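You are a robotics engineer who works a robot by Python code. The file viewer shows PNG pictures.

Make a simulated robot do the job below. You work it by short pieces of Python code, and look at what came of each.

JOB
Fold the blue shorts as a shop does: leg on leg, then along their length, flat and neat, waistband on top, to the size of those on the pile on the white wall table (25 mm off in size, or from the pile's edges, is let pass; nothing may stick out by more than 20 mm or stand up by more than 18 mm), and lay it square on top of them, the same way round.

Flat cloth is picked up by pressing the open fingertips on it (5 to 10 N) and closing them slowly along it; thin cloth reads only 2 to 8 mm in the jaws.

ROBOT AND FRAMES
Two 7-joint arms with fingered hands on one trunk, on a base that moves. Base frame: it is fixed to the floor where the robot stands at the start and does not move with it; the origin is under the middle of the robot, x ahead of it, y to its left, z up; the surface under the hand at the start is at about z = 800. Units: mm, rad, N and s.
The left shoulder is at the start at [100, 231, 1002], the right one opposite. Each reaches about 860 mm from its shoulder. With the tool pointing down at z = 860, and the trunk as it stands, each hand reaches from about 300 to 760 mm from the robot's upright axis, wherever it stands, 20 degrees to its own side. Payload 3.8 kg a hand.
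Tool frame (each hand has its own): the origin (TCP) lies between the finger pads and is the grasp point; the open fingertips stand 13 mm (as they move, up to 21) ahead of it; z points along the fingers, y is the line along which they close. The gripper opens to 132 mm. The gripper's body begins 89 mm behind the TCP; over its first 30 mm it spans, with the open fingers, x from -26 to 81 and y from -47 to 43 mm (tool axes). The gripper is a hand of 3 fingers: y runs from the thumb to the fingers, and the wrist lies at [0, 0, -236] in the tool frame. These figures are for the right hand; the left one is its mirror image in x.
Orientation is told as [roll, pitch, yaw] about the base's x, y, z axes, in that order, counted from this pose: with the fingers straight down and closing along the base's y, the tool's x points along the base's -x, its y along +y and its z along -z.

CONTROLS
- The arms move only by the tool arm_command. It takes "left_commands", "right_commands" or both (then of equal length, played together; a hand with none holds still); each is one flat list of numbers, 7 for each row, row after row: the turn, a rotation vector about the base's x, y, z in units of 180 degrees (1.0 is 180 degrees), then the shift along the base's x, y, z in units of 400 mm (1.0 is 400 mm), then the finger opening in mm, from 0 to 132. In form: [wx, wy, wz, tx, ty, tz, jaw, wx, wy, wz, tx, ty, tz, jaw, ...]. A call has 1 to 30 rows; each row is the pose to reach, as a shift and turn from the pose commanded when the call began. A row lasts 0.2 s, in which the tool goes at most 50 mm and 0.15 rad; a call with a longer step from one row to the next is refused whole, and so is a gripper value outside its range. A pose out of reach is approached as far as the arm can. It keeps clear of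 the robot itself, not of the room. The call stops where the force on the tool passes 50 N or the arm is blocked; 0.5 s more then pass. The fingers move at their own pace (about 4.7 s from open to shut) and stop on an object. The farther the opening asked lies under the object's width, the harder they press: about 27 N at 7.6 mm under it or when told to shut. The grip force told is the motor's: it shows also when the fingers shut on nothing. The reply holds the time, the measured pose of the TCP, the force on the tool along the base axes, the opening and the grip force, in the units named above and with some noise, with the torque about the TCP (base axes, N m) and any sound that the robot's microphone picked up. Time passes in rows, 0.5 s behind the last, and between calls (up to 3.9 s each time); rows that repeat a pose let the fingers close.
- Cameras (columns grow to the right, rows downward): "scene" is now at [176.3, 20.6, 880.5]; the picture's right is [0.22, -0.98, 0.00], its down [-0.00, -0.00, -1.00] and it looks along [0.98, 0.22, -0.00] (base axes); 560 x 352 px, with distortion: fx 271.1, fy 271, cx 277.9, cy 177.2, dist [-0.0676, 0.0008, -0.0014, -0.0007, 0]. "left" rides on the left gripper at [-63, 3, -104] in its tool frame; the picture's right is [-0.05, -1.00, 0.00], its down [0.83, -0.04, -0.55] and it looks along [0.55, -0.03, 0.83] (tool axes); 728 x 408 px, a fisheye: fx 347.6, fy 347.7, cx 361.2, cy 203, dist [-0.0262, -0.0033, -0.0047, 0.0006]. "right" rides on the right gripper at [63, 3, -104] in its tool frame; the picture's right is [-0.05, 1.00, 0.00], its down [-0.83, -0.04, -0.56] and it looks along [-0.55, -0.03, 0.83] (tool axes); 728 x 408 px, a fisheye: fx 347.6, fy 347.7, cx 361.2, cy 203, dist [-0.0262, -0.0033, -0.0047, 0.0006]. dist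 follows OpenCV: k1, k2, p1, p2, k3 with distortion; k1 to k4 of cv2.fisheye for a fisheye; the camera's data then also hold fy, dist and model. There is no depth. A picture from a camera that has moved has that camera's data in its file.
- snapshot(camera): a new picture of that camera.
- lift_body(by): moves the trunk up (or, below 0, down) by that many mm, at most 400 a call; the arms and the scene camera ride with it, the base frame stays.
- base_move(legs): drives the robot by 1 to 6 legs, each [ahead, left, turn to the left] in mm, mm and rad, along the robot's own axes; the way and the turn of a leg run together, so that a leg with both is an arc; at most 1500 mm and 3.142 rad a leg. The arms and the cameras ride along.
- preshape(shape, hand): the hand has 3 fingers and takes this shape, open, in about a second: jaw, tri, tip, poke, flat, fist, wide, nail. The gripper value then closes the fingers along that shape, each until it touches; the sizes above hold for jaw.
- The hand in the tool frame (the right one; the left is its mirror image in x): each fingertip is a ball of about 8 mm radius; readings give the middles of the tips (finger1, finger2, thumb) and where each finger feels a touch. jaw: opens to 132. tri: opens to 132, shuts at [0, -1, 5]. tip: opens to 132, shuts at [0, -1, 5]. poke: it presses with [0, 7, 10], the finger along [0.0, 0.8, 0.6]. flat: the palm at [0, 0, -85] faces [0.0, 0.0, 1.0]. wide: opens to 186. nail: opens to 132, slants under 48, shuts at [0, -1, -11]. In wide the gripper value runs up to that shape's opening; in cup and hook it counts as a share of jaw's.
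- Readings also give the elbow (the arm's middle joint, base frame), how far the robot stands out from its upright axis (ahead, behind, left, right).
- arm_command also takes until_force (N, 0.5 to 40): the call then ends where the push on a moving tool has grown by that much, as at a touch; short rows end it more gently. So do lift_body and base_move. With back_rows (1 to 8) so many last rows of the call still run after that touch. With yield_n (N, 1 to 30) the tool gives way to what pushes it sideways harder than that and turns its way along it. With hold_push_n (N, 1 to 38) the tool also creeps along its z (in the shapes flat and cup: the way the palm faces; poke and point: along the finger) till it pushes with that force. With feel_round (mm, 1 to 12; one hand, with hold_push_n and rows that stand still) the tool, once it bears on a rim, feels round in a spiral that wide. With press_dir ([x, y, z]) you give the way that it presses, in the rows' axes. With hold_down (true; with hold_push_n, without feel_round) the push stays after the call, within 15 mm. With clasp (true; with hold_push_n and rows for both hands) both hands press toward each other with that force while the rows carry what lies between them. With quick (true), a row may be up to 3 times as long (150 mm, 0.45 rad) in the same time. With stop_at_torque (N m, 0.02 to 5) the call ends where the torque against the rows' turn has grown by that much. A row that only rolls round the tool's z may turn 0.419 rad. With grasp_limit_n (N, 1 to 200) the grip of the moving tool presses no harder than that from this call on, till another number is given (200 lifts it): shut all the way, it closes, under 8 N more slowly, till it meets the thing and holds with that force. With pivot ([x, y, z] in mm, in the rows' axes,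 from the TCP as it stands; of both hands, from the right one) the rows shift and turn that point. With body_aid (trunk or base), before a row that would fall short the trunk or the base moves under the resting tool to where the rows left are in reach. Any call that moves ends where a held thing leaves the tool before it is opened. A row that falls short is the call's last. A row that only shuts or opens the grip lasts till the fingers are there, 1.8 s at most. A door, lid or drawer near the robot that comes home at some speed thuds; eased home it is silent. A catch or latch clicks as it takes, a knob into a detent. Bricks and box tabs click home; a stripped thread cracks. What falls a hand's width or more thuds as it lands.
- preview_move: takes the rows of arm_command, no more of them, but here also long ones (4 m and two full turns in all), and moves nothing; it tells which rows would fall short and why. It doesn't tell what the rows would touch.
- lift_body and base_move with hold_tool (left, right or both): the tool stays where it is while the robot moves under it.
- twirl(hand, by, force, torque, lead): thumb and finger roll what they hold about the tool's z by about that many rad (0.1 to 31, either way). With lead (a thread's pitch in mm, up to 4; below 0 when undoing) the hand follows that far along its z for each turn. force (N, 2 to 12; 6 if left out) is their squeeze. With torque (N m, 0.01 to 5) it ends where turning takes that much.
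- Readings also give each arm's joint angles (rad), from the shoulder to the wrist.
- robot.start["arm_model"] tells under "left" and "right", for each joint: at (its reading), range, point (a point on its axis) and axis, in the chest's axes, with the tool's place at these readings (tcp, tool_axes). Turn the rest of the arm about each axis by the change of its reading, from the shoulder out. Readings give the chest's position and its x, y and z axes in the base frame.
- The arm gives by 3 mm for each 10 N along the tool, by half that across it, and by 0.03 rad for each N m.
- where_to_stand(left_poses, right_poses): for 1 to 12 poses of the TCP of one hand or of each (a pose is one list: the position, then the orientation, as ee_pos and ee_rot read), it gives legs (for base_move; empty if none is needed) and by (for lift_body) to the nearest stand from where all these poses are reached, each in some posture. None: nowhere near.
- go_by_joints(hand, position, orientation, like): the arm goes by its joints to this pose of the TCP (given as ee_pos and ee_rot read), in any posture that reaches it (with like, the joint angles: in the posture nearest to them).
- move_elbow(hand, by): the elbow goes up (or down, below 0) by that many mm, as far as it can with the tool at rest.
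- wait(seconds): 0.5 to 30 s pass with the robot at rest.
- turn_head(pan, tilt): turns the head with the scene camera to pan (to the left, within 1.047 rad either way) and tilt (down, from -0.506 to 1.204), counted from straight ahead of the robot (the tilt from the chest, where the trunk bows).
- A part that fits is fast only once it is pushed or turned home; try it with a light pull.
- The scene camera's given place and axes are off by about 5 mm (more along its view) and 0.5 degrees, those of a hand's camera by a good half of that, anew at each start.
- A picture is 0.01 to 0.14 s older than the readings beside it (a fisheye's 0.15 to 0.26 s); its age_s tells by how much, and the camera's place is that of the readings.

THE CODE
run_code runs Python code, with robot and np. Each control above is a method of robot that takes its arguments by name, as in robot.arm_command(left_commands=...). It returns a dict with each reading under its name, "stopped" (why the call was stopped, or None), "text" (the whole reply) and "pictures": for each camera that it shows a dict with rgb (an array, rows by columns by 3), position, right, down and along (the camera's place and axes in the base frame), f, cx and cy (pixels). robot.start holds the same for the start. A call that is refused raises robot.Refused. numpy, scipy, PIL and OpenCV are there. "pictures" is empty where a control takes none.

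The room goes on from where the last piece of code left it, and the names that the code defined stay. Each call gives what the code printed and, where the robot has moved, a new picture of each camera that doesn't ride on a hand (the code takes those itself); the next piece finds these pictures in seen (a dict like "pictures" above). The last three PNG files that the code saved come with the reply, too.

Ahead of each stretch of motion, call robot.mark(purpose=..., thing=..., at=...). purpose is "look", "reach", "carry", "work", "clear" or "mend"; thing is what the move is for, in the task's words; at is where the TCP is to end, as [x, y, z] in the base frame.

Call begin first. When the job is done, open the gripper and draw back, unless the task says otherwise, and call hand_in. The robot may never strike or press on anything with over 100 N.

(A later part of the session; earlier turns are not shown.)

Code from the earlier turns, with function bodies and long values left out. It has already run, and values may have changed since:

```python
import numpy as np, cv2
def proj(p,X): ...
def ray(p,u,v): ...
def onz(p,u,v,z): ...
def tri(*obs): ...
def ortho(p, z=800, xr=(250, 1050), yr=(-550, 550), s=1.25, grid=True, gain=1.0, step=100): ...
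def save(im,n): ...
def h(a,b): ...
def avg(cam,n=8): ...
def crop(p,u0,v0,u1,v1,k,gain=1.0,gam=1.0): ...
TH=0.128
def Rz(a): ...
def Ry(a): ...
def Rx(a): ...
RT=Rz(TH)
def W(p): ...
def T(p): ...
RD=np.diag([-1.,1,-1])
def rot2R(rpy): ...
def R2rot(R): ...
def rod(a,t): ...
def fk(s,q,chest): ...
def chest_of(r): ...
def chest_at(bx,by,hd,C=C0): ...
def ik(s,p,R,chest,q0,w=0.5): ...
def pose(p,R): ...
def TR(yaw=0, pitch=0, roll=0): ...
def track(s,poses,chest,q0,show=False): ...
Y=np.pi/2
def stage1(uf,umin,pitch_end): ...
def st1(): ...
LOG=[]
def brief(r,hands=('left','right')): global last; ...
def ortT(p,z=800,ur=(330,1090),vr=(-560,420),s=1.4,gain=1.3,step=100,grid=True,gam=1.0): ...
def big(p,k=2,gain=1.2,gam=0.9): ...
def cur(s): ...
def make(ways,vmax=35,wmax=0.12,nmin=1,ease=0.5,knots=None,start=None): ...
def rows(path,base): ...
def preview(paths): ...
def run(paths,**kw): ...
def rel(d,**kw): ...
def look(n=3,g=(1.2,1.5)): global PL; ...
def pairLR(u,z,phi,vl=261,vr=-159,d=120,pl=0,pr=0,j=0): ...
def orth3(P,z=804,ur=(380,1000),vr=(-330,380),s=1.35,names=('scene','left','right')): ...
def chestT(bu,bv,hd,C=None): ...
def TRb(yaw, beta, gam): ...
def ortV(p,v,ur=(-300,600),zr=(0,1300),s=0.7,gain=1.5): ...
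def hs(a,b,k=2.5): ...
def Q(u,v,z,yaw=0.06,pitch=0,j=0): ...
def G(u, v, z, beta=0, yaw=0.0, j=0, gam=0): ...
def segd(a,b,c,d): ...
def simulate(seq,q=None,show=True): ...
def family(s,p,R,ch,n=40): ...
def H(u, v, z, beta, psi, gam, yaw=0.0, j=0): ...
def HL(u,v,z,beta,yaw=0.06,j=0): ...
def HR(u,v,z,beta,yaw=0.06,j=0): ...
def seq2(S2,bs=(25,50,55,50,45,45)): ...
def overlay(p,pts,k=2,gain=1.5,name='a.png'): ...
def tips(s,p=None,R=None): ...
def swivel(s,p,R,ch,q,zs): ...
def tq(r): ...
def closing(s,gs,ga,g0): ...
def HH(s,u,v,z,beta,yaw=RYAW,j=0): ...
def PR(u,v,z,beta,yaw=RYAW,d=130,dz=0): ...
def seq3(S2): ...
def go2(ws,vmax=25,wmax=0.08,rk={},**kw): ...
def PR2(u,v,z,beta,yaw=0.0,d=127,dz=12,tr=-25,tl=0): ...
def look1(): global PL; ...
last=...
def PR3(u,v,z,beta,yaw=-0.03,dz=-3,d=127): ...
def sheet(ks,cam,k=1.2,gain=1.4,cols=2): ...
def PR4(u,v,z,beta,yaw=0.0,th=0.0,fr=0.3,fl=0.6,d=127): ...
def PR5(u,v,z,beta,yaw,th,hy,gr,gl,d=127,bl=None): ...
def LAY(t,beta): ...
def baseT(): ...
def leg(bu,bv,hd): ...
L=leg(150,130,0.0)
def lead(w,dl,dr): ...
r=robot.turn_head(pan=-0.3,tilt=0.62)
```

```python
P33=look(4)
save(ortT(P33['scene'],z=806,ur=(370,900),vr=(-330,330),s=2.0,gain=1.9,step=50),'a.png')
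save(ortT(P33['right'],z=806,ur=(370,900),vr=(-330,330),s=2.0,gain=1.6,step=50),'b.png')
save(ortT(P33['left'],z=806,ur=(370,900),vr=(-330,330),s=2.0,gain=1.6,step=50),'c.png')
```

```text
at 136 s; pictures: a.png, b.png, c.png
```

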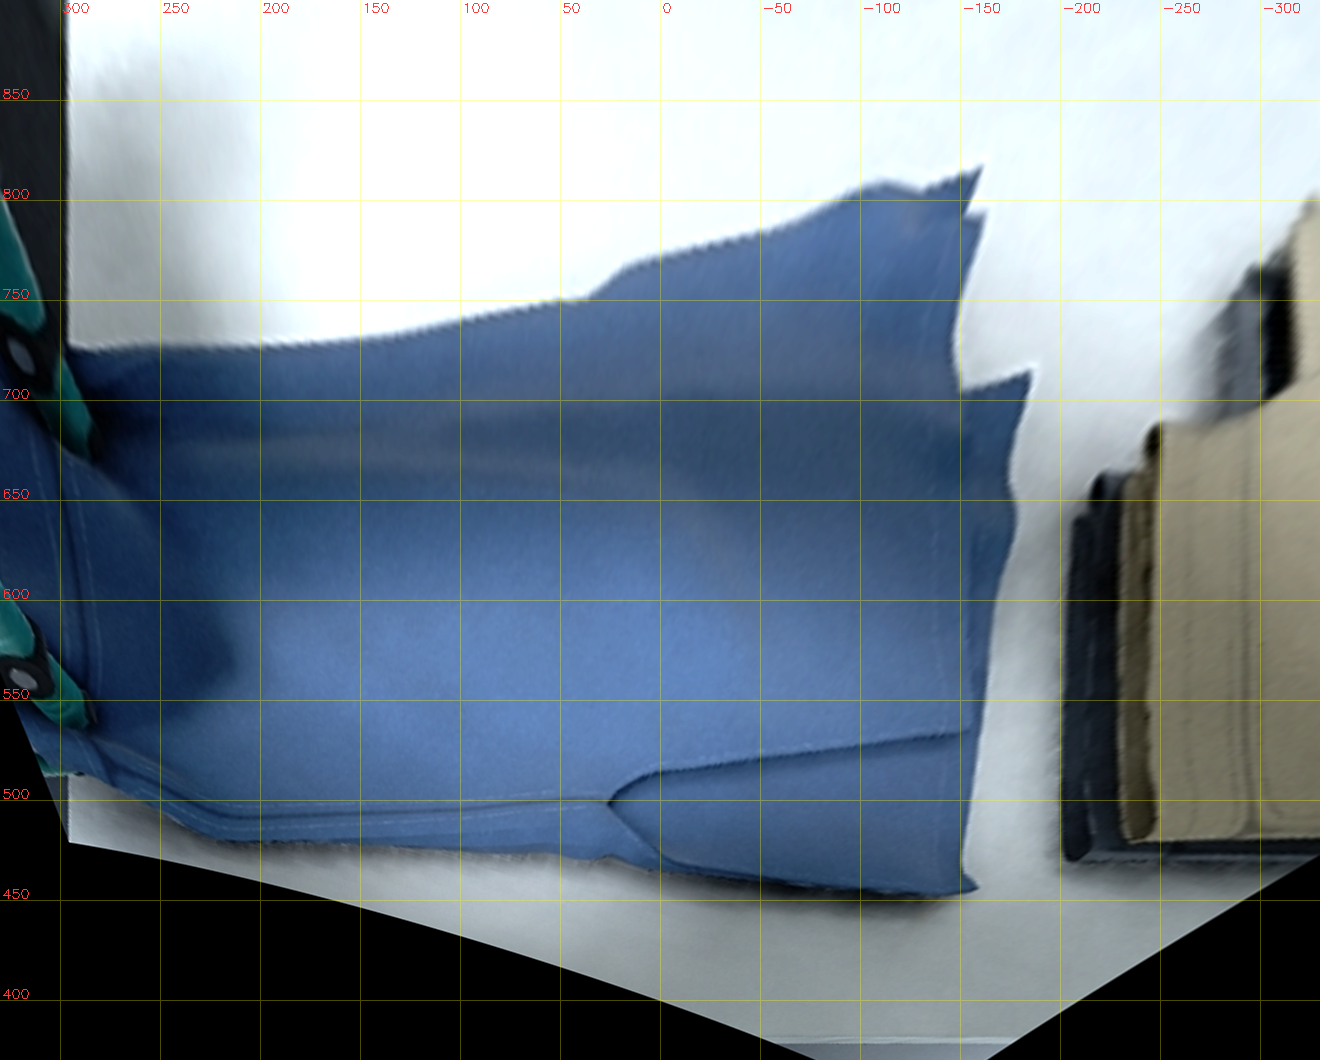

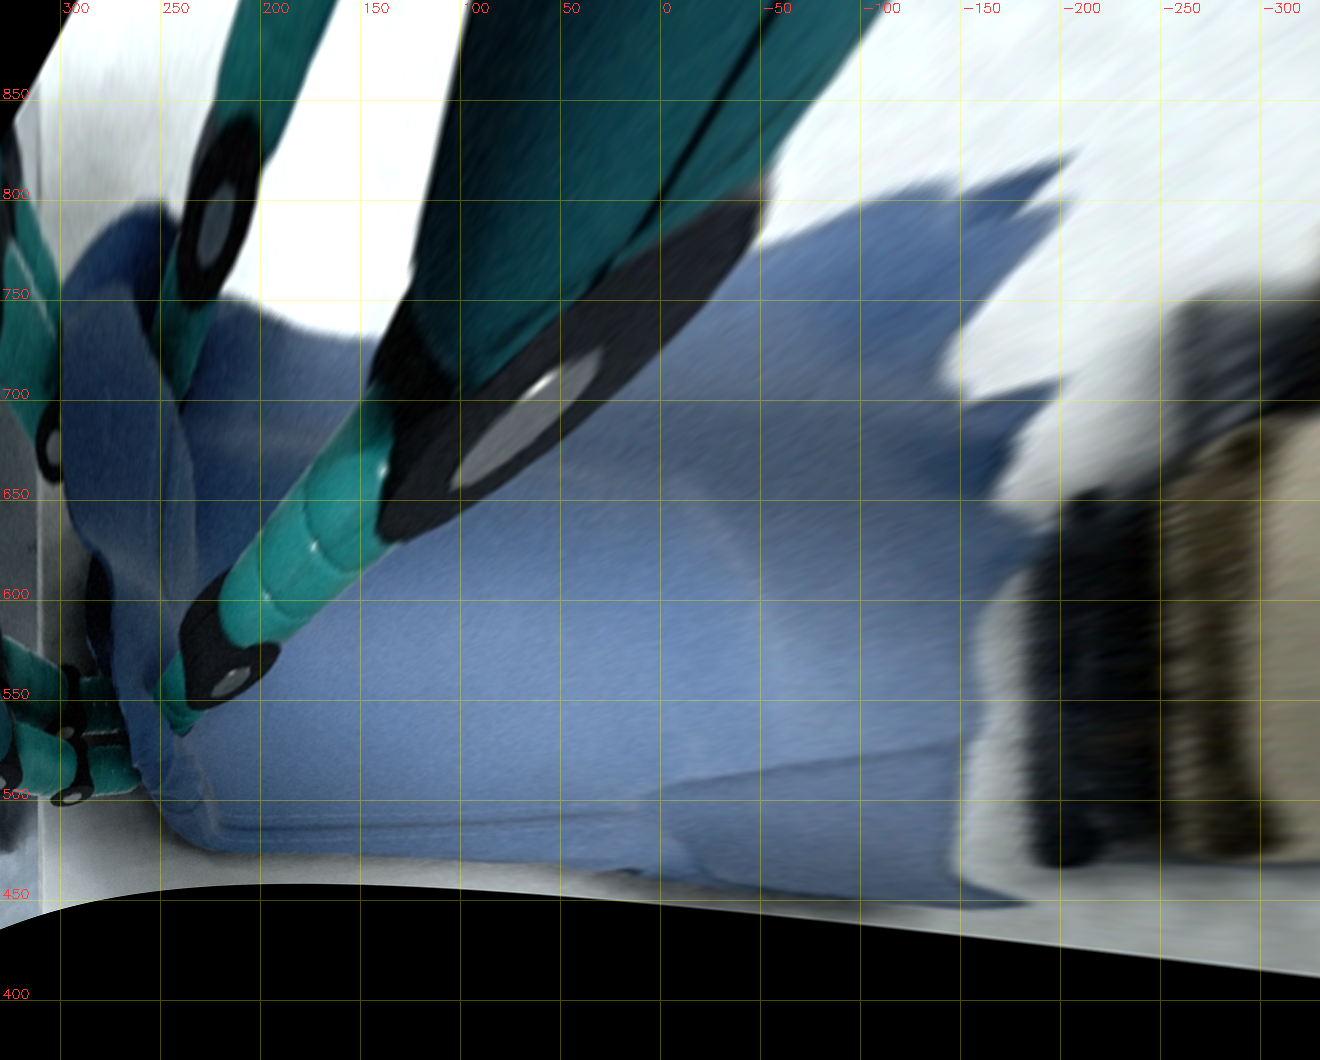

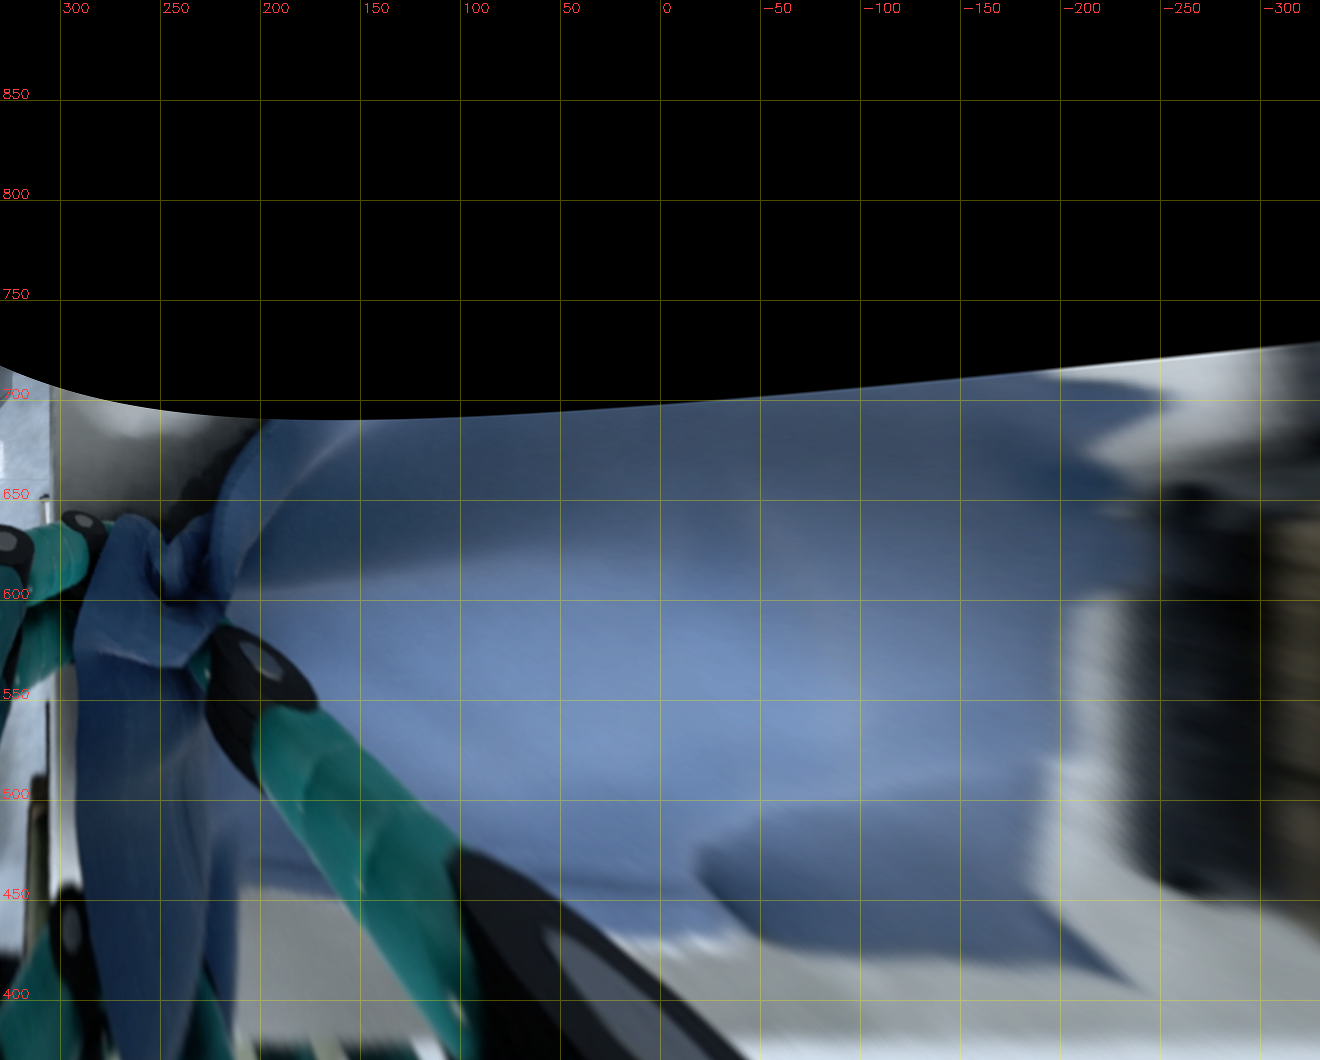

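```python
for i,r in enumerate(LOG):
    if 'left_ee_pos' not in r: continue
    o='%2d t%5.1f '%(i,r['time'])
    for s in ['left','right']:
        R=rot2R(r[s+'_ee_rot']); p=np.array(r[s+'_ee_pos']); tp=np.array(r[s+'_fingertips'])
        o+='| %s z%s F%s g%.1f/%.0f tipz%s '%(np.round(T(p)).astype(int).tolist(),np.round(T(R[:,2])[:2],2).tolist(),np.round(T(r[s+'_ft_force']),1).tolist(),r[s+'_finger_gap'],r[s+'_gripper_force'],np.round([(p+R@t)[2]-8 for t in tp]).astype(int).tolist())
    if min(r['left_ee_pos'][2],r['right_ee_pos'][2])<900: print(o)
```

```text
3 t 10.6 | [539, 265, 865] z[0.0, -0.0] F[-0.4, -0.2, 0.2] g40.4/0 tipz[852, 852, 853] | [422, -158, 866] z[-0.0, 0.0] F[0.2, 0.4, -0.1] g42.4/0 tipz[853, 853, 854] 
 4 t 11.9 | [543, 261, 824] z[-0.0, 0.0] F[-0.2, 0.3, -0.2] g40.8/0 tipz[810, 811, 812] | [423, -163, 823] z[0.0, -0.0] F[0.3, 0.1, -0.4] g42.0/0 tipz[810, 809, 811] 
 5 t 13.5 | [544, 261, 817] z[0.0, 0.0] F[-0.6, 0.4, 5.9] g42.0/0 tipz[804, 804, 807] | [423, -163, 817] z[0.01, -0.0] F[-0.5, -0.7, 7.6] g42.0/0 tipz[803, 803, 805] 
 6 t 19.5 | [543, 261, 818] z[0.0, 0.0] F[-1.2, -1.4, 6.1] g0.0/27 tipz[805, 804, 806] | [423, -162, 817] z[0.01, 0.0] F[0.8, 1.7, 6.2] g1.2/27 tipz[805, 805, 807] 
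 7 t 22.3 | [450, 261, 896] z[0.0, -0.0] F[-0.5, -1.3, 0.0] g0.0/27 tipz[883, 883, 885] | [341, -159, 948] z[-0.05, 0.0] F[0.6, 1.3, -0.9] g0.8/27 tipz[935, 936, 936] 
11 t 42.3 | [618, 273, 859] z[-0.41, -0.02] F[0.0, -0.7, -0.2] g0.0/27 tipz[848, 848, 844] | [727, -141, 885] z[-0.26, -0.02] F[-0.1, 0.9, -0.3] g0.8/27 tipz[873, 873, 871] 
12 t 44.9 | [666, 273, 834] z[-0.49, -0.03] F[0.2, -1.3, -0.1] g0.0/27 tipz[823, 823, 818] | [803, -141, 834] z[-0.35, -0.02] F[-0.4, 1.4, -0.2] g0.4/27 tipz[822, 823, 819] 
13 t 47.2 | [664, 271, 886] z[-0.18, -0.01] F[-0.6, -0.4, -0.5] g39.6/0 tipz[878, 878, 868] | [792, -135, 887] z[-0.1, -0.0] F[0.5, 0.5, -0.4] g39.2/0 tipz[877, 877, 872] 
14 t 51.3 | [671, 281, 862] z[-0.07, -0.07] F[-0.1, -0.5, -0.1] g41.6/0 tipz[847, 849, 852] | [530, 274, 862] z[0.06, -0.04] F[0.2, -0.0, -0.1] g52.4/0 tipz[847, 848, 853] 
15 t 52.2 | [672, 280, 848] z[-0.07, -0.07] F[-0.0, -0.1, -0.2] g41.6/0 tipz[832, 835, 838] | [530, 283, 848] z[0.06, -0.03] F[0.1, 0.2, -0.2] g52.4/0 tipz[833, 834, 839] 
16 t 54.2 | [672, 281, 848] z[-0.07, -0.07] F[-0.3, -0.2, -0.4] g41.6/0 tipz[832, 834, 838] | [530, 283, 849] z[0.06, -0.03] F[0.3, -0.2, -0.4] g52.4/0 tipz[833, 834, 838] 
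17 t 55.1 | [674, 279, 831] z[-0.07, -0.08] F[-0.2, -0.2, -0.3] g41.6/0 tipz[815, 817, 821] | [533, 282, 831] z[0.07, -0.04] F[0.1, -0.0, -0.3] g52.4/0 tipz[815, 817, 821] 
18 t 57.2 | [673, 278, 817] z[-0.06, -0.08] F[-0.4, 1.3, 6.1] g43.2/0 tipz[801, 803, 807] | [533, 282, 818] z[0.06, -0.03] F[-0.8, 0.2, 7.8] g52.8/0 tipz[802, 803, 807] 
19 t 60.9 | [673, 278, 820] z[-0.06, -0.12] F[-2.8, 24.7, 3.7] g25.2/16 tipz[802, 803, 813] | [542, 268, 816] z[0.07, -0.1] F[-0.3, 2.1, 7.5] g10.4/16 tipz[803, 803, 808] 
20 t 62.2 | [673, 279, 821] z[-0.06, -0.14] F[-0.9, 8.2, 1.2] g18.8/3 tipz[801, 809, 812] | [542, 266, 816] z[0.08, -0.1] F[-0.4, 1.8, 6.6] g9.6/16 tipz[803, 803, 808] 
21 t 64.6 | [673, 278, 819] z[-0.02, -0.04] F[-0.1, 0.6, 1.1] g44.0/0 tipz[804, 804, 808] | [542, 266, 816] z[0.07, -0.1] F[-0.1, 1.5, 7.2] g9.6/16 tipz[803, 803, 808] 
22 t 65.6 | [673, 272, 819] z[-0.02, -0.02] F[-0.4, 0.2, 0.2] g44.8/0 tipz[805, 805, 808] | [542, 266, 816] z[0.07, -0.1] F[-0.1, 1.3, 7.4] g9.6/16 tipz[803, 803, 808] 
23 t 67.2 | [673, 272, 818] z[-0.02, -0.05] F[-0.2, 1.4, 7.2] g45.2/0 tipz[802, 804, 808] | [542, 266, 816] z[0.07, -0.1] F[0.4, 1.8, 7.6] g9.6/16 tipz[803, 803, 808] 
24 t 70.3 | [674, 258, 817] z[-0.02, -0.13] F[-1.4, 2.7, 4.8] g15.6/15 tipz[803, 803, 809] | [542, 266, 816] z[0.08, -0.1] F[0.5, 1.4, 7.0] g9.6/16 tipz[803, 803, 808] 
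36 t134.9 | [638, 273, 844] z[-0.13, -0.49] F[0.5, -0.9, -0.7] g7.2/21 tipz[825, 828, 838] | [512, 278, 845] z[0.13, -0.49] F[0.4, -0.2, 0.3] g5.6/21 tipz[828, 829, 838] 
37 t136.3 | [638, 273, 844] z[-0.13, -0.49] F[0.6, -0.8, -0.7] g7.2/21 tipz[825, 828, 838] | [512, 278, 845] z[0.13, -0.49] F[0.2, 0.2, -0.3] g5.6/21 tipz[828, 830, 838]
at 136 s; pictures: none, as the robot has not moved
```

```python
def QR(u,v,z,yaw=0,pitch=0,beta=0,j=0): return (W([u,v,z]),RT@Rz(yaw)@Rx(-np.radians(beta))@Ry(np.radians(pitch))@Rz(Y)@RD,j)
def QL(u,v,z,yaw=0,pitch=0,beta=0,j=0): return (W([u,v,z]),RT@Rz(yaw)@Rx(-np.radians(beta))@Ry(np.radians(pitch))@Rz(-Y)@RD,j)
S1=baseT(); S2=(210,-35,-0.69)
cl,cr=cur('left'),cur('right')
up=lambda c,d,j:(c[0]+W(d),c[1],j)
seq=[(S1,up(cl,[0,40,12],40),up(cr,[0,30,12],40)),(S1,up(cl,[0,40,60],40),up(cr,[0,30,60],40)),
 (S1,QL(700,60,900,0,0,0),QR(540,60,900,0,0,0)),(S1,QL(700,55,822,0,0),QR(540,55,822,0,0)),(S1,QL(650,25,822,-0.12,0),QR(490,50,822,-0.12,0)),
 (S1,QL(715,20,818,-0.11,-3),QR(455,50,818,-0.11,3)),(S1,QL(715,-20,1000,-0.05,0,10),QR(470,-10,1000,-0.05,0,10)),(S1,QL(725,-130,1100,0,0,25),QR(485,-130,1100,0,0,25)),
 (S2,QL(725,-130,1100,0,0,25),QR(485,-130,1100,0,0,25)),(S2,QL(730,-240,1080,0,0,25),QR(490,-240,1080,0,0,25)),(S2,QL(730,-465,855,0,0,28),QR(490,-465,855,0,0,28))]
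print(simulate(seq))
```

```text
[153.07, 135.67, 0.01] [511.6 307.7 856.9] err 0 0 L [1.5, 1.1, -1.5, 1.5, -1.0, 1.1, -1.3] R [2.0, -0.4, -1.8, 0.7, -1.4, 1.7, 2.9] elbR [ 408.  150. 1156.] elbL [ 438.  589. 1159.] dd 122
[153.07, 135.67, 0.01] [511.6 307.7 904.9] err 0 0 L [1.5, 1.2, -1.4, 1.6, -1.0, 1.1, -1.2] R [2.1, -0.3, -1.7, 0.8, -1.3, 1.7, 2.9] elbR [ 418.  143. 1190.] elbL [ 433.  595. 1183.] dd 118
[153.07, 135.67, 0.01] [540.  60. 900.] err 0 0 L [1.9, 0.2, -1.6, 0.8, -1.3, 1.4, -2.2] R [1.8, 0.9, -1.6, 2.0, -1.5, 1.2, 1.5] elbR [ 495. -219. 1236.] elbL [ 507.  284. 1183.] dd 122
[153.07, 135.67, 0.01] [540.  55. 822.] err 0 0 L [1.7, 0.1, -1.6, 0.6, -1.4, 1.3, -2.3] R [1.7, 0.8, -1.7, 2.0, -1.7, 1.1, 1.5] elbR [ 503. -212. 1189.] elbL [ 495.  260. 1133.] dd 117
[153.07, 135.67, 0.01] [490.  50. 822.] err 0 0 L [1.8, 0.1, -1.6, 0.9, -1.4, 1.3, -2.1] R [1.7, 0.8, -1.7, 2.2, -1.8, 1.1, 1.8] elbR [ 499. -220. 1187.] elbL [ 500.  269. 1144.] dd 127
[153.07, 135.67, 0.01] [455.  50. 818.] err 3 0 L [1.7, -0.2, -1.6, 0.2, -1.4, 1.3, -2.5] R [1.7, 0.8, -1.7, 2.2, -1.8, 1.1, 1.9] elbR [ 499. -221. 1180.] elbL [ 456.  193. 1115.] dd 120
[153.07, 135.67, 0.01] [ 470.  -10. 1000.] err 3 0 L [2.0, -0.1, -1.4, 0.2, -1.2, 1.5, -2.5] R [2.0, 1.1, -1.6, 2.3, -1.3, 1.5, 1.6] elbR [ 452. -259. 1304.] elbL [ 463.  192. 1210.] dd 130
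[153.07, 135.67, 0.01] [ 485. -130. 1100.] err 23 0 L [2.2, -0.1, -1.5, 0.2, -0.9, 1.3, -2.4] R [2.2, 1.3, -1.5, 2.3, -1.2, 1.9, 1.3] elbR [ 387. -312. 1336.] elbL [ 448.  179. 1246.] dd 149
[210.0, -35.0, -0.69] [ 485. -130. 1100.] err 0 0 L [2.6, 1.6, -2.3, 2.0, -1.0, 1.0, -1.8] R [2.4, 0.2, -1.3, 1.7, -1.2, 1.8, 1.2] elbR [ 364. -300. 1361.] elbL [ 639.  254. 1351.] dd 230
[210.0, -35.0, -0.69] [ 490. -240. 1080.] err 0 0 L [2.4, 1.2, -2.2, 1.8, -0.9, 0.8, -1.8] R [2.3, 0.5, -1.4, 1.9, -1.3, 1.7, 1.1] elbR [ 335. -390. 1347.] elbL [ 659.  139. 1373.] dd 233
[210.0, -35.0, -0.69] [ 490. -465.  855.] err 0 0 L [1.8, 0.4, -2.0, 0.8, -0.8, 0.6, -1.9] R [1.8, 0.7, -1.9, 1.8, -1.9, 1.4, 0.9] elbR [ 284. -504. 1220.] elbL [ 639.  -94. 1181.] dd 229
{'e': np.float64(75.0632401028695), 'ev': np.float64(-504.10828029066545), 'q6': np.float64(1.8741199851671757), 'dd': np.float64(116.80868208292524)}
at 136 s; pictures: none, as the robot has not moved
```

```python
def pl(w): return [float(x) for x in w[0]]+[float(x) for x in R2rot(w[1])]
Lp=[QL(705,22,818,-0.11,4),QL(725,-200,1090,0,0,25),QL(725,-465,855,0,0,30)]
Rp=[QR(455,50,818,-0.11,-3),QR(490,-200,1090,0,0,25),QR(490,-465,855,0,0,30)]
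for a,b in [(Lp,Rp),(Lp[:1],Rp[:1]),(Lp[1:],Rp[1:])]:
    r=robot.where_to_stand(left_poses=[pl(w) for w in a],right_poses=[pl(w) for w in b]); print(r['text'] if isinstance(r,dict) and 'text' in r else r)
ch=chest_of(last)
for s in ['left','right']: print(s,[T(x).round().tolist() for x in fk(s,np.array(last[s+'_joint angles']),ch)[2]])
```

```text
legs: [[75.0, -300.0, 0.0], [0.0, 0.0, -0.262]]
by: 0.0
legs: [[75.0, -150.0, 0.0]]
by: -100.0
legs: [[75.0, -300.0, 0.0], [0.0, 0.0, -0.524]]
by: -100.0
left [[171.0, 306.0, 1161.0], [195.0, 370.0, 1173.0], [266.0, 435.0, 1169.0], [452.0, 566.0, 1150.0], [535.0, 524.0, 1117.0], [670.0, 389.0, 1047.0], [663.0, 362.0, 1000.0]]
right [[172.0, -42.0, 1161.0], [195.0, -101.0, 1187.0], [260.0, -30.0, 1199.0], [401.0, 149.0, 1200.0], [441.0, 233.0, 1164.0], [481.0, 394.0, 1048.0], [488.0, 367.0, 1000.0]]
at 136 s; pictures: scene
```

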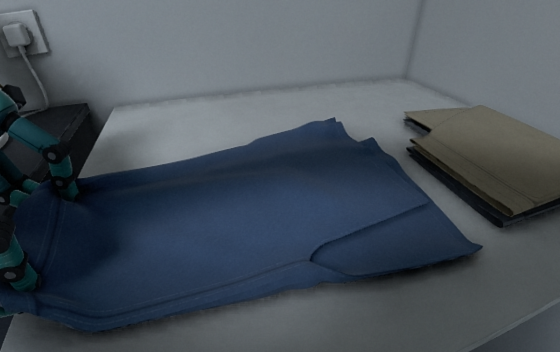

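```python
cl,cr=cur('left'),cur('right')
for Sp,S2 in [((153,135,-0.5),(195,-60,-0.55)),((153,135,-0.45),(190,-90,-0.45))]:
    seq=[(S1,up(cl,[0,40,12],40),up(cr,[0,30,12],40)),(S1,up(cl,[0,30,80],40),up(cr,[0,20,80],40)),
     (Sp,QL(700,55,900,0,0,0),QR(540,55,900,0,0,0)),(Sp,QL(700,55,822,0,0),QR(540,55,822,0,0)),
     (Sp,QL(708,20,818,-0.11,4),QR(455,50,818,-0.11,-3)),(Sp,QL(690,-10,1100,0,-5,25),QR(455,-10,1100,0,-10,25)),
     (S2,QL(730,-215,1100,0,-5,25),QR(495,-215,1100,0,-10,25)),(S2,QL(730,-465,855,0,-5,30),QR(495,-465,855,0,-10,30))]
    q={s:np.array(last[s+'_joint angles']) for s in ['left','right']}
    print(simulate(seq,q))
    w=seq[-1][2]; swivel('right',w[0],w[1],chestT(*S2),q['right'],[1220,1250,1280,1300,1320])
```

```text
[153.07, 135.67, 0.01] [511.6 307.7 856.9] err 0 0 L [1.5, 1.1, -1.5, 1.5, -1.0, 1.1, -1.3] R [2.0, -0.4, -1.8, 0.7, -1.4, 1.7, 2.9] elbR [ 408.  150. 1156.] elbL [ 438.  589. 1159.] dd 122
[153.07, 135.67, 0.01] [511.6 297.7 924.9] err 0 0 L [1.6, 1.2, -1.4, 1.6, -1.0, 1.1, -1.2] R [2.1, -0.2, -1.7, 0.9, -1.3, 1.8, 2.9] elbR [ 430.  130. 1209.] elbL [ 435.  593. 1192.] dd 120
[153.0, 135.0, -0.5] [540.  55. 900.] err 0 0 L [1.7, 1.0, -1.6, 1.6, -1.4, 1.3, -1.7] R [1.9, 0.3, -1.5, 1.6, -1.5, 1.3, 1.1] elbR [ 387. -193. 1203.] elbL [ 629.  335. 1212.] dd 156
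[153.0, 135.0, -0.5] [540.  55. 822.] err 0 0 L [1.6, 0.9, -1.6, 1.5, -1.5, 1.2, -1.7] R [1.8, 0.2, -1.6, 1.5, -1.6, 1.2, 1.1] elbR [ 390. -184. 1157.] elbL [ 631.  323. 1171.] dd 156
[153.0, 135.0, -0.5] [455.  50. 818.] err 0 0 L [1.6, 0.8, -1.6, 1.3, -1.4, 1.2, -2.0] R [1.8, 0.4, -1.7, 1.9, -1.8, 1.2, 1.6] elbR [ 377. -219. 1164.] elbL [ 627.  282. 1155.] dd 257
[153.0, 135.0, -0.5] [ 455.  -10. 1100.] err 0 0 L [1.9, 1.2, -1.3, 1.7, -1.3, 1.2, -1.7] R [2.3, 0.5, -1.4, 2.0, -1.3, 1.8, 1.3] elbR [ 333. -196. 1359.] elbL [ 610.  380. 1277.] dd 249
[195.0, -60.0, -0.55] [ 495. -215. 1100.] err 0 0 L [1.9, 1.2, -1.3, 1.8, -1.3, 1.2, -1.6] R [2.3, 0.5, -1.4, 1.9, -1.3, 1.7, 1.3] elbR [ 360. -397. 1358.] elbL [ 661.  178. 1278.] dd 251
[195.0, -60.0, -0.55] [ 495. -465.  855.] err 0 0 L [1.6, 0.3, -1.4, 0.8, -1.5, 0.8, -1.8] R [1.8, 0.9, -1.9, 2.1, -2.1, 1.4, 1.1] elbR [ 297. -544. 1220.] elbL [ 614.  -71. 1123.] dd 243
{'e': np.float64(0.013526830858946973), 'ev': np.float64(-543.9910781807722), 'q6': np.float64(1.7583970075008766), 'dd': np.float64(120.20209117008238)}
1220 [1.82, 0.87, -1.89, 2.06, -2.11, 1.38, 1.13] [ 297.2 -544.1 1220. ]
1250 [1.94, 0.82, -2.04, 2.06, -2.07, 1.27, 1.2] [ 311.5 -526.9 1250. ]
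1280 [2.07, 0.75, -2.2, 2.05, -2.02, 1.14, 1.27] [ 327.5 -502.1 1280. ]
1300 [2.15, 0.68, -2.31, 2.05, -1.99, 1.03, 1.32] [ 339.6 -479.5 1300. ]
1320 [2.24, 0.59, -2.43, 2.04, -1.96, 0.9, 1.39] [ 353.4 -448.4 1320. ]
[153.07, 135.67, 0.01] [511.6 307.7 856.9] err 0 0 L [1.5, 1.1, -1.5, 1.5, -1.0, 1.1, -1.3] R [2.0, -0.4, -1.8, 0.7, -1.4, 1.7, 2.9] elbR [ 408.  150. 1156.] elbL [ 438.  589. 1159.] dd 122
[153.07, 135.67, 0.01] [511.6 297.7 924.9] err 0 0 L [1.6, 1.2, -1.4, 1.6, -1.0, 1.1, -1.2] R [2.1, -0.2, -1.7, 0.9, -1.3, 1.8, 2.9] elbR [ 430.  130. 1209.] elbL [ 435.  593. 1192.] dd 120
[153.0, 135.0, -0.45] [540.  55. 900.] err 0 0 L [1.7, 0.9, -1.6, 1.5, -1.4, 1.3, -1.8] R [1.9, 0.4, -1.5, 1.6, -1.5, 1.3, 1.2] elbR [ 397. -199. 1205.] elbL [ 620.  333. 1210.] dd 154
[153.0, 135.0, -0.45] [540.  55. 822.] err 0 0 L [1.6, 0.9, -1.6, 1.5, -1.5, 1.2, -1.8] R [1.8, 0.3, -1.6, 1.5, -1.6, 1.2, 1.2] elbR [ 400. -190. 1159.] elbL [ 621.  322. 1168.] dd 154
[153.0, 135.0, -0.45] [455.  50. 818.] err 0 0 L [1.6, 0.7, -1.6, 1.2, -1.4, 1.3, -2.0] R [1.8, 0.4, -1.7, 1.9, -1.8, 1.2, 1.6] elbR [ 389. -221. 1165.] elbL [ 616.  279. 1152.] dd 252
[153.0, 135.0, -0.45] [ 455.  -10. 1100.] err 0 0 L [1.9, 1.1, -1.3, 1.7, -1.3, 1.2, -1.7] R [2.3, 0.6, -1.4, 2.0, -1.3, 1.8, 1.4] elbR [ 344. -198. 1360.] elbL [ 603.  379. 1277.] dd 248
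[190.0, -90.0, -0.45] [ 495. -215. 1100.] err 0 0 L [1.9, 1.2, -1.3, 1.7, -1.3, 1.2, -1.7] R [2.3, 0.5, -1.4, 1.9, -1.3, 1.8, 1.4] elbR [ 388. -404. 1361.] elbL [ 636.  172. 1276.] dd 247
[190.0, -90.0, -0.45] [ 495. -465.  855.] err 0 0 L [1.6, 0.2, -1.4, 0.7, -1.5, 0.8, -1.9] R [1.8, 0.9, -1.9, 2.1, -2.1, 1.4, 1.3] elbR [ 334. -565. 1224.] elbL [ 595.  -78. 1121.] dd 237
{'e': np.float64(0.013526830858946973), 'ev': np.float64(-565.4274471034793), 'q6': np.float64(1.7583970075008766), 'dd': np.float64(120.20209117008238)}
1220 [1.81, 0.9, -1.9, 2.14, -2.1, 1.44, 1.26] [ 332.6 -567.8 1220. ]
1250 [1.93, 0.85, -2.05, 2.14, -2.06, 1.33, 1.33] [ 345.7 -549.5 1250. ]
1280 [2.06, 0.78, -2.2, 2.14, -2.02, 1.2, 1.39] [ 359.9 -523.8 1280. ]
1300 [2.15, 0.71, -2.31, 2.13, -1.99, 1.09, 1.45] [ 370.  -500.8 1300. ]
1320 [2.24, 0.62, -2.42, 2.13, -1.96, 0.97, 1.51] [ 381. -470. 1320.]
at 136 s; pictures: none, as the robot has not moved
```

```python
import itertools
qa={'left':np.array([1.9,1.2,-1.3,1.7,-1.3,1.2,-1.7]),'right':np.array([2.3,0.5,-1.4,2.0,-1.3,1.8,1.3])}
res=[]
for bu,bv,hd in itertools.product([170,200],[20,-15,-50],[-0.65,-0.8,-0.95]):
    for be in [30,40]:
        ch=chestT(bu,bv,hd); o=[]
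        for s,F,u,pt in [('left',QL,730,-5),('right',QR,495,0)]:
            q=qa[s].copy()
            for t in np.linspace(0,1,5):
                w=F(u,-215-250*t,1100-245*t,0,pt,25+(be-25)*t); q,e,er=ik(s,w[0],w[1],ch,q)
            o.append((e,q,T(fk(s,q,ch)[2][3])))
        print((bu,bv,hd),be,'L err %.0f q4 %.2f'%(o[0][0],o[0][1][3]),'R err %.0f'%o[1][0],np.round(o[1][1],1).tolist(),'elbR',o[1][2].round())
```

```text
(170, 20, -0.65) 30 L err 16 q4 0.19 R err 0 [1.8, 0.8, -1.8, 1.6, -1.9, 1.4, 0.7] elbR [ 254. -454. 1201.]
(170, 20, -0.65) 40 L err 4 q4 0.19 R err 0 [1.8, 0.7, -1.9, 1.6, -2.0, 1.5, 0.8] elbR [ 277. -435. 1201.]
(170, 20, -0.8) 30 L err 0 q4 0.50 R err 0 [1.8, 0.5, -1.8, 1.4, -1.9, 1.3, 0.6] elbR [ 239. -424. 1194.]
(170, 20, -0.8) 40 L err 0 q4 0.80 R err 0 [1.8, 0.5, -1.9, 1.5, -2.0, 1.4, 0.7] elbR [ 259. -406. 1195.]
(170, 20, -0.95) 30 L err 0 q4 0.94 R err 0 [1.8, 0.3, -1.8, 1.2, -1.9, 1.3, 0.5] elbR [ 227. -389. 1185.]
(170, 20, -0.95) 40 L err 0 q4 1.11 R err 0 [1.9, 0.3, -1.9, 1.3, -2.0, 1.3, 0.6] elbR [ 243. -372. 1187.]
(170, -15, -0.65) 30 L err 0 q4 0.21 R err 0 [1.8, 0.7, -1.8, 1.7, -1.9, 1.4, 0.8] elbR [ 268. -478. 1204.]
(170, -15, -0.65) 40 L err 0 q4 0.71 R err 0 [1.8, 0.6, -1.9, 1.7, -2.0, 1.5, 0.9] elbR [ 293. -456. 1205.]
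(170, -15, -0.8) 30 L err 0 q4 0.87 R err 0 [1.8, 0.5, -1.8, 1.5, -1.9, 1.4, 0.7] elbR [ 251. -449. 1199.]
(170, -15, -0.8) 40 L err 0 q4 1.05 R err 0 [1.9, 0.4, -1.9, 1.5, -2.0, 1.4, 0.8] elbR [ 272. -428. 1200.]
(170, -15, -0.95) 30 L err 0 q4 1.15 R err 0 [1.9, 0.3, -1.8, 1.3, -1.8, 1.3, 0.5] elbR [ 235. -416. 1191.]
(170, -15, -0.95) 40 L err 0 q4 1.29 R err 0 [1.9, 0.2, -1.9, 1.3, -1.9, 1.4, 0.7] elbR [ 254. -395. 1193.]
(170, -50, -0.65) 30 L err 0 q4 0.78 R err 0 [1.8, 0.6, -1.8, 1.7, -1.9, 1.4, 0.9] elbR [ 284. -499. 1208.]
(170, -50, -0.65) 40 L err 0 q4 0.98 R err 0 [1.9, 0.5, -1.9, 1.7, -1.9, 1.5, 1.0] elbR [ 309. -473. 1208.]
(170, -50, -0.8) 30 L err 0 q4 1.10 R err 0 [1.9, 0.5, -1.8, 1.5, -1.9, 1.4, 0.8] elbR [ 264. -471. 1203.]
(170, -50, -0.8) 40 L err 0 q4 1.23 R err 0 [1.9, 0.3, -1.9, 1.5, -1.9, 1.5, 0.9] elbR [ 286. -446. 1204.]
(170, -50, -0.95) 30 L err 0 q4 1.33 R err 0 [1.9, 0.3, -1.8, 1.4, -1.8, 1.3, 0.6] elbR [ 246. -439. 1197.]
(170, -50, -0.95) 40 L err 0 q4 1.44 R err 0 [1.9, 0.2, -1.9, 1.4, -1.9, 1.4, 0.8] elbR [ 266. -415. 1198.]
(200, 20, -0.65) 30 L err 7 q4 0.19 R err 0 [1.8, 0.8, -1.8, 1.7, -2.0, 1.4, 0.7] elbR [ 263. -468. 1205.]
(200, 20, -0.65) 40 L err 0 q4 0.56 R err 0 [1.8, 0.7, -1.9, 1.8, -2.1, 1.5, 0.9] elbR [ 289. -450. 1205.]
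(200, 20, -0.8) 30 L err 0 q4 0.74 R err 0 [1.8, 0.6, -1.8, 1.6, -1.9, 1.4, 0.6] elbR [ 247. -440. 1199.]
(200, 20, -0.8) 40 L err 0 q4 0.96 R err 0 [1.8, 0.5, -1.9, 1.6, -2.0, 1.4, 0.8] elbR [ 270. -423. 1200.]
(200, 20, -0.95) 30 L err 0 q4 1.07 R err 0 [1.8, 0.4, -1.8, 1.4, -1.9, 1.3, 0.5] elbR [ 234. -408. 1193.]
(200, 20, -0.95) 40 L err 0 q4 1.22 R err 0 [1.9, 0.4, -1.9, 1.4, -2.0, 1.4, 0.7] elbR [ 254. -391. 1195.]
(200, -15, -0.65) 30 L err 0 q4 0.65 R err 0 [1.8, 0.8, -1.8, 1.8, -1.9, 1.4, 0.8] elbR [ 280. -492. 1208.]
(200, -15, -0.65) 40 L err 0 q4 0.90 R err 0 [1.8, 0.7, -1.9, 1.8, -2.0, 1.5, 1.0] elbR [ 307. -470. 1209.]
(200, -15, -0.8) 30 L err 0 q4 1.01 R err 0 [1.8, 0.6, -1.8, 1.6, -1.9, 1.4, 0.7] elbR [ 261. -465. 1204.]
(200, -15, -0.8) 40 L err 0 q4 1.17 R err 0 [1.9, 0.5, -1.9, 1.6, -2.0, 1.5, 0.9] elbR [ 286. -444. 1205.]
(200, -15, -0.95) 30 L err 0 q4 1.27 R err 0 [1.9, 0.4, -1.8, 1.5, -1.9, 1.3, 0.6] elbR [ 245. -434. 1198.]
(200, -15, -0.95) 40 L err 0 q4 1.39 R err 0 [1.9, 0.3, -1.9, 1.5, -2.0, 1.4, 0.8] elbR [ 266. -414. 1201.]
(200, -50, -0.65) 30 L err 0 q4 0.95 R err 0 [1.8, 0.7, -1.8, 1.8, -1.9, 1.4, 0.9] elbR [ 298. -513. 1212.]
(200, -50, -0.65) 40 L err 0 q4 1.12 R err 0 [1.9, 0.6, -1.9, 1.8, -2.0, 1.5, 1.1] elbR [ 326. -486. 1212.]
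(200, -50, -0.8) 30 L err 0 q4 1.22 R err 0 [1.9, 0.5, -1.8, 1.7, -1.9, 1.4, 0.8] elbR [ 276. -487. 1208.]
(200, -50, -0.8) 40 L err 0 q4 1.35 R err 0 [1.9, 0.4, -1.9, 1.7, -2.0, 1.5, 1.0] elbR [ 302. -462. 1210.]
(200, -50, -0.95) 30 L err 0 q4 1.43 R err 0 [1.9, 0.3, -1.8, 1.5, -1.9, 1.4, 0.7] elbR [ 257. -457. 1204.]
(200, -50, -0.95) 40 L err 0 q4 1.54 R err 0 [1.9, 0.2, -1.9, 1.5, -1.9, 1.4, 0.8] elbR [ 280. -433. 1206.]
at 136 s; pictures: none, as the robot has not moved
```

```python
def mod(c,d,j,db=0): return (c[0]+W(d),RT@Rx(np.radians(db))@RT.T@c[1],j)
cl,cr=cur('left'),cur('right')
ways={'left':[mod(cl,[0,4,-6],30,4),mod(cl,[0,18,-8],45,12),mod(cl,[0,36,0],45,20),mod(cl,[8,30,70],45,26)],
      'right':[mod(cr,[0,4,-8],30,4),mod(cr,[0,14,-10],45,12),mod(cr,[0,26,-2],45,20),mod(cr,[-5,18,70],45,26)]}
pa=make(ways,vmax=16,wmax=0.06,knots=[0,5,8.5,11,16],nmin=16,ease=0.2); preview(pa)
t=robot.preview_move(**{s+'_commands':rows(p,cur(s)) for s,p in pa.items()})['text']
if 'every row is in reach' in t:
    robot.mark(purpose='clear',thing='blue shorts',at=[float(x) for x in pa['right'][-1][0]])
    r=run(pa); P34=look1()
```

```text
19 rows; every row is in reach
left fingertips at the last pose, as now bent (base frame): [[613.0, 394.0, 906.0], [589.0, 392.0, 910.0], [602.0, 376.0, 912.0]]
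right fingertips at the last pose, as now bent (base frame): [[452.0, 363.0, 909.0], [475.0, 368.0, 912.0], [467.0, 351.0, 913.0]]
t 140.5 stopped None
  left T [646.5 302.5 914. ] z_ax [-0.13, -0.07, -0.99] y_ax [0.12, 0.99, -0.09] F [ 0.1  0.3 -0.3] gap 42.8 grip 0.1 elb [ 476.1  524.6 1228. ]
     q [1.8, 0.98, -1.64, 1.54, -1.22, 1.31, -0.85] tips [[-12.2, 29.5, 6.2], [11.8, 30.2, 6.6], [-0.1, -30.5, 4.4]]
  right T [506.5 295.9 914.6] z_ax [0.13, -0.07, -0.99] y_ax [-0.11, 0.99, -0.08] F [ 0.5  0.  -0.3] gap 43.2 grip 0.0 elb [ 419.3   84.1 1333. ]
     q [2.5, 0.0, -2.04, 1.46, -0.83, 0.88, 2.97] tips [[12.5, 30.3, 6.0], [-12.1, 32.0, 6.4], [0.1, -30.8, 3.6]]
  base T [153.1 135.6] 0.009 chest [ 152.4  132.3 1165. ] pitch 0.223 out [600.0, 280.0, 470.0, 320.0] trunk [-461.0, 21.0]
   ["left joints allow a turn about the tool's z of: [2.094, -4.189]", "right joints allow a turn about the tool's z of: [0.873, -6.109]"]
at 140 s; pictures: scene, a.png, b.png, c.png
```

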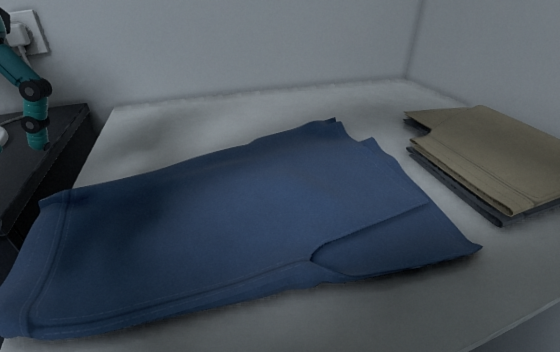

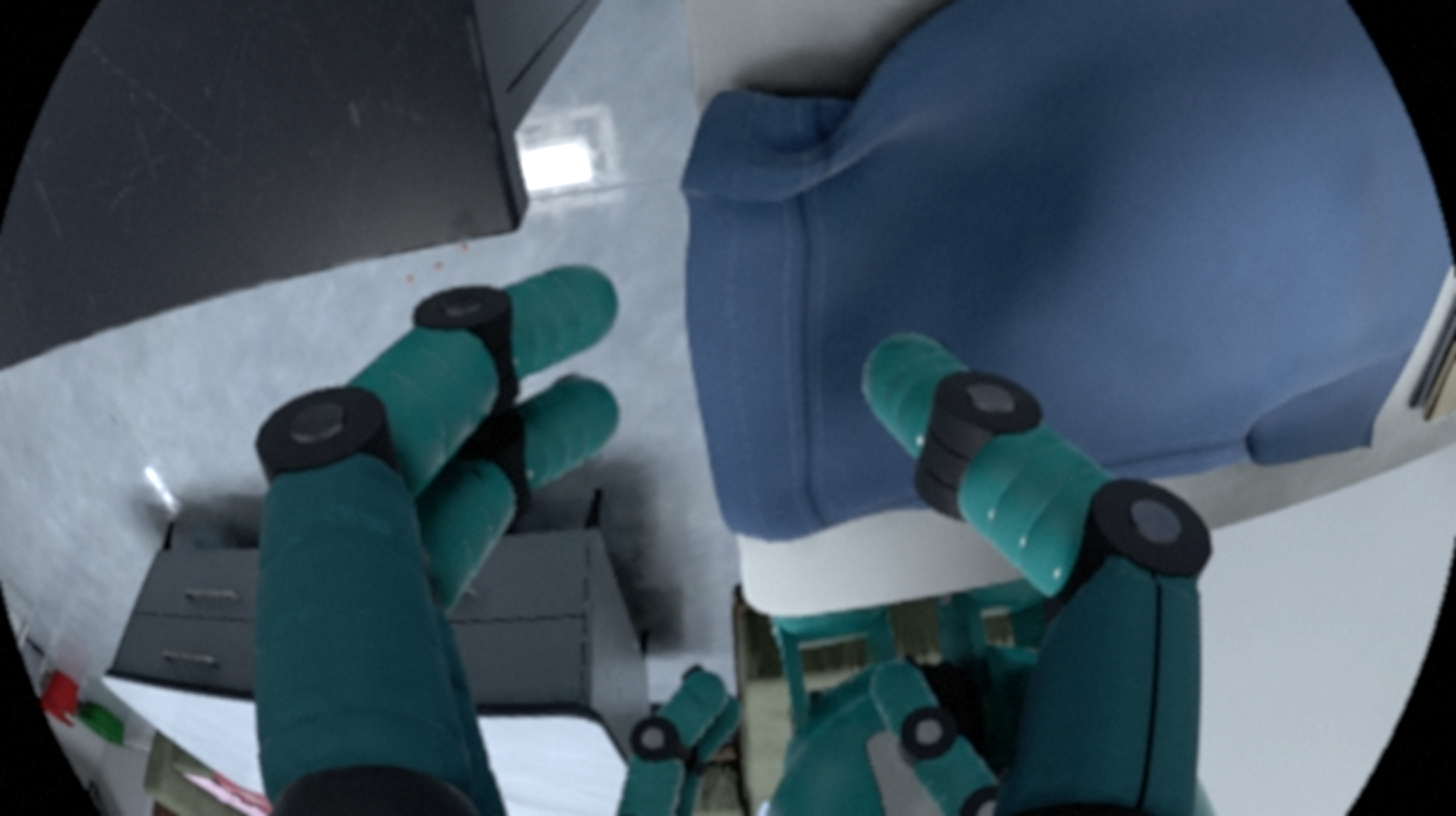

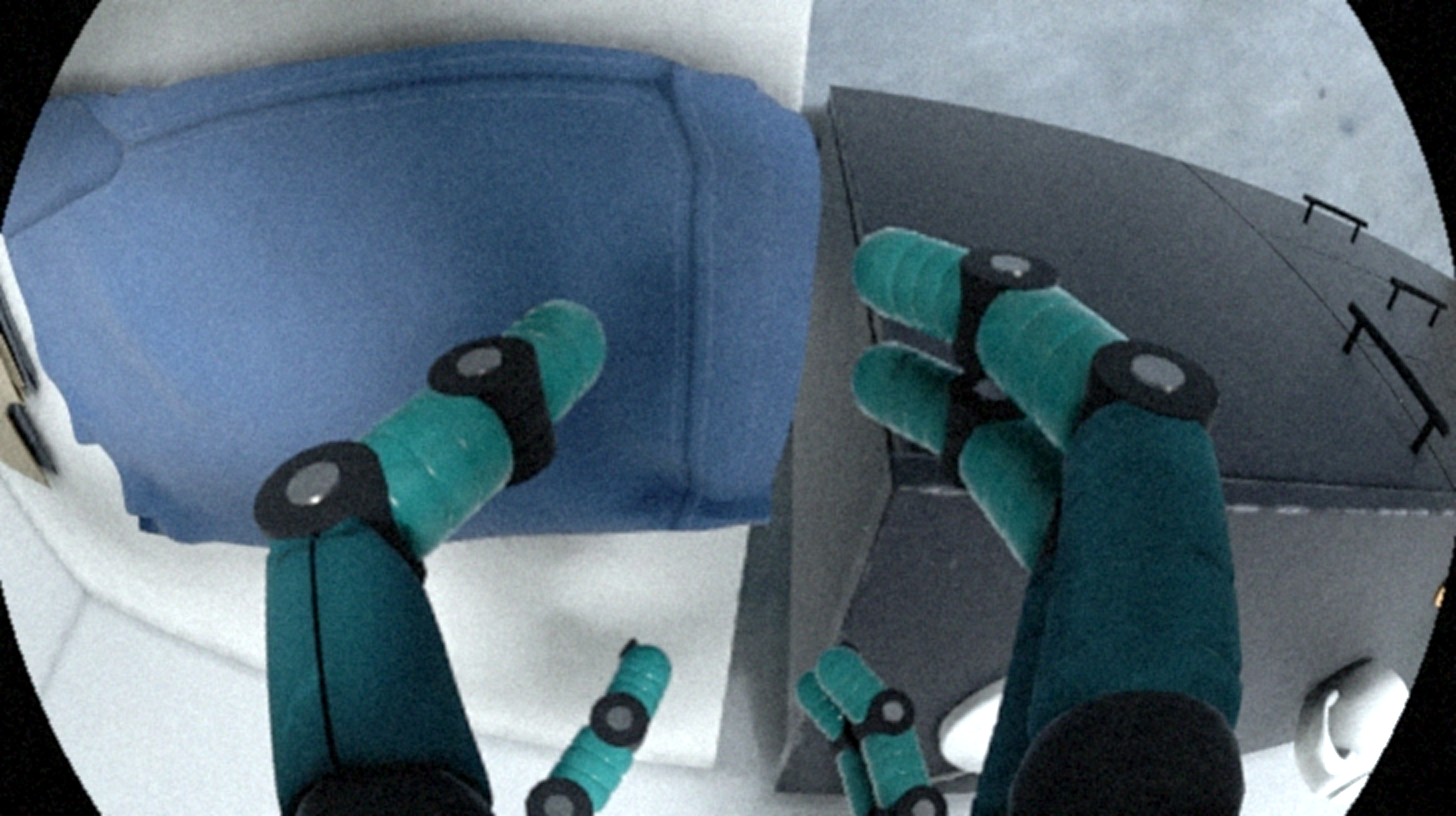

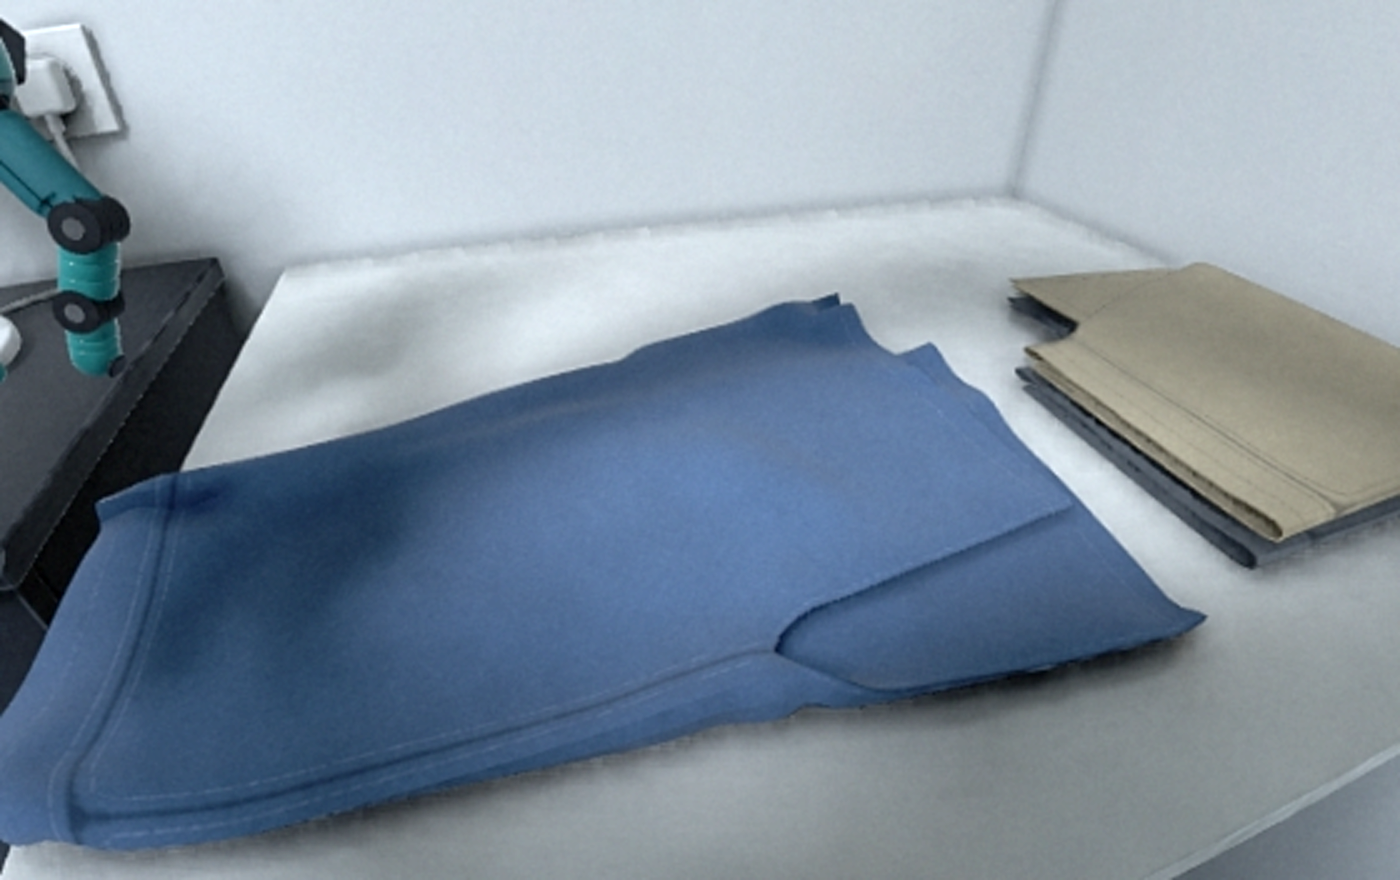

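```python
P34=look(4)
save(ortT(P34['scene'],z=808,ur=(370,900),vr=(-260,380),s=2.0,gain=1.9,step=50),'a.png')
save(ortT(P34['right'],z=808,ur=(370,900),vr=(-260,380),s=2.0,gain=1.5,step=50),'b.png')
save(ortT(P34['left'],z=808,ur=(370,900),vr=(-260,380),s=2.0,gain=1.5,step=50),'c.png')
X,e=tri((P34['left'],*h(683,186)),(P34['scene'],*hs(100,503)),(P34['right'],*h(768,520))); print('ridge end',T(X),e)
X,e=tri((P34['scene'],*hs(777,651)),(P34['right'],*h(122,149)),(P34['left'],*h(1247,437))); print('crotch',T(X),e)
X,e=tri((P34['scene'],*hs(836,294)),(P34['right'],*h(139,529))); print('hem corner',T(X),e)
X,e=tri((P34['scene'],*hs(932,344)),(P34['right'],*h(76,442))); print('low hem corner',T(X),e)
```

```text
ridge end [647.3 310.5 829.7] [array([-6.8, -1. ]), array([-2.7,  0.2]), array([-7.3, -1.2])]
crotch [492.1  25.6 817.5] [array([ 2.9, -2.8]), array([-3.3,  3.4]), array([-6.2, -1. ])]
hem corner [ 772.4 -136.1  825. ] [array([0., 0.]), array([0. , 0.1])]
low hem corner [ 696.3 -172.7  815.6] [array([ 0. , -0.3]), array([ 0.1, -0.3])]
at 140 s; pictures: a.png, b.png, c.png
```

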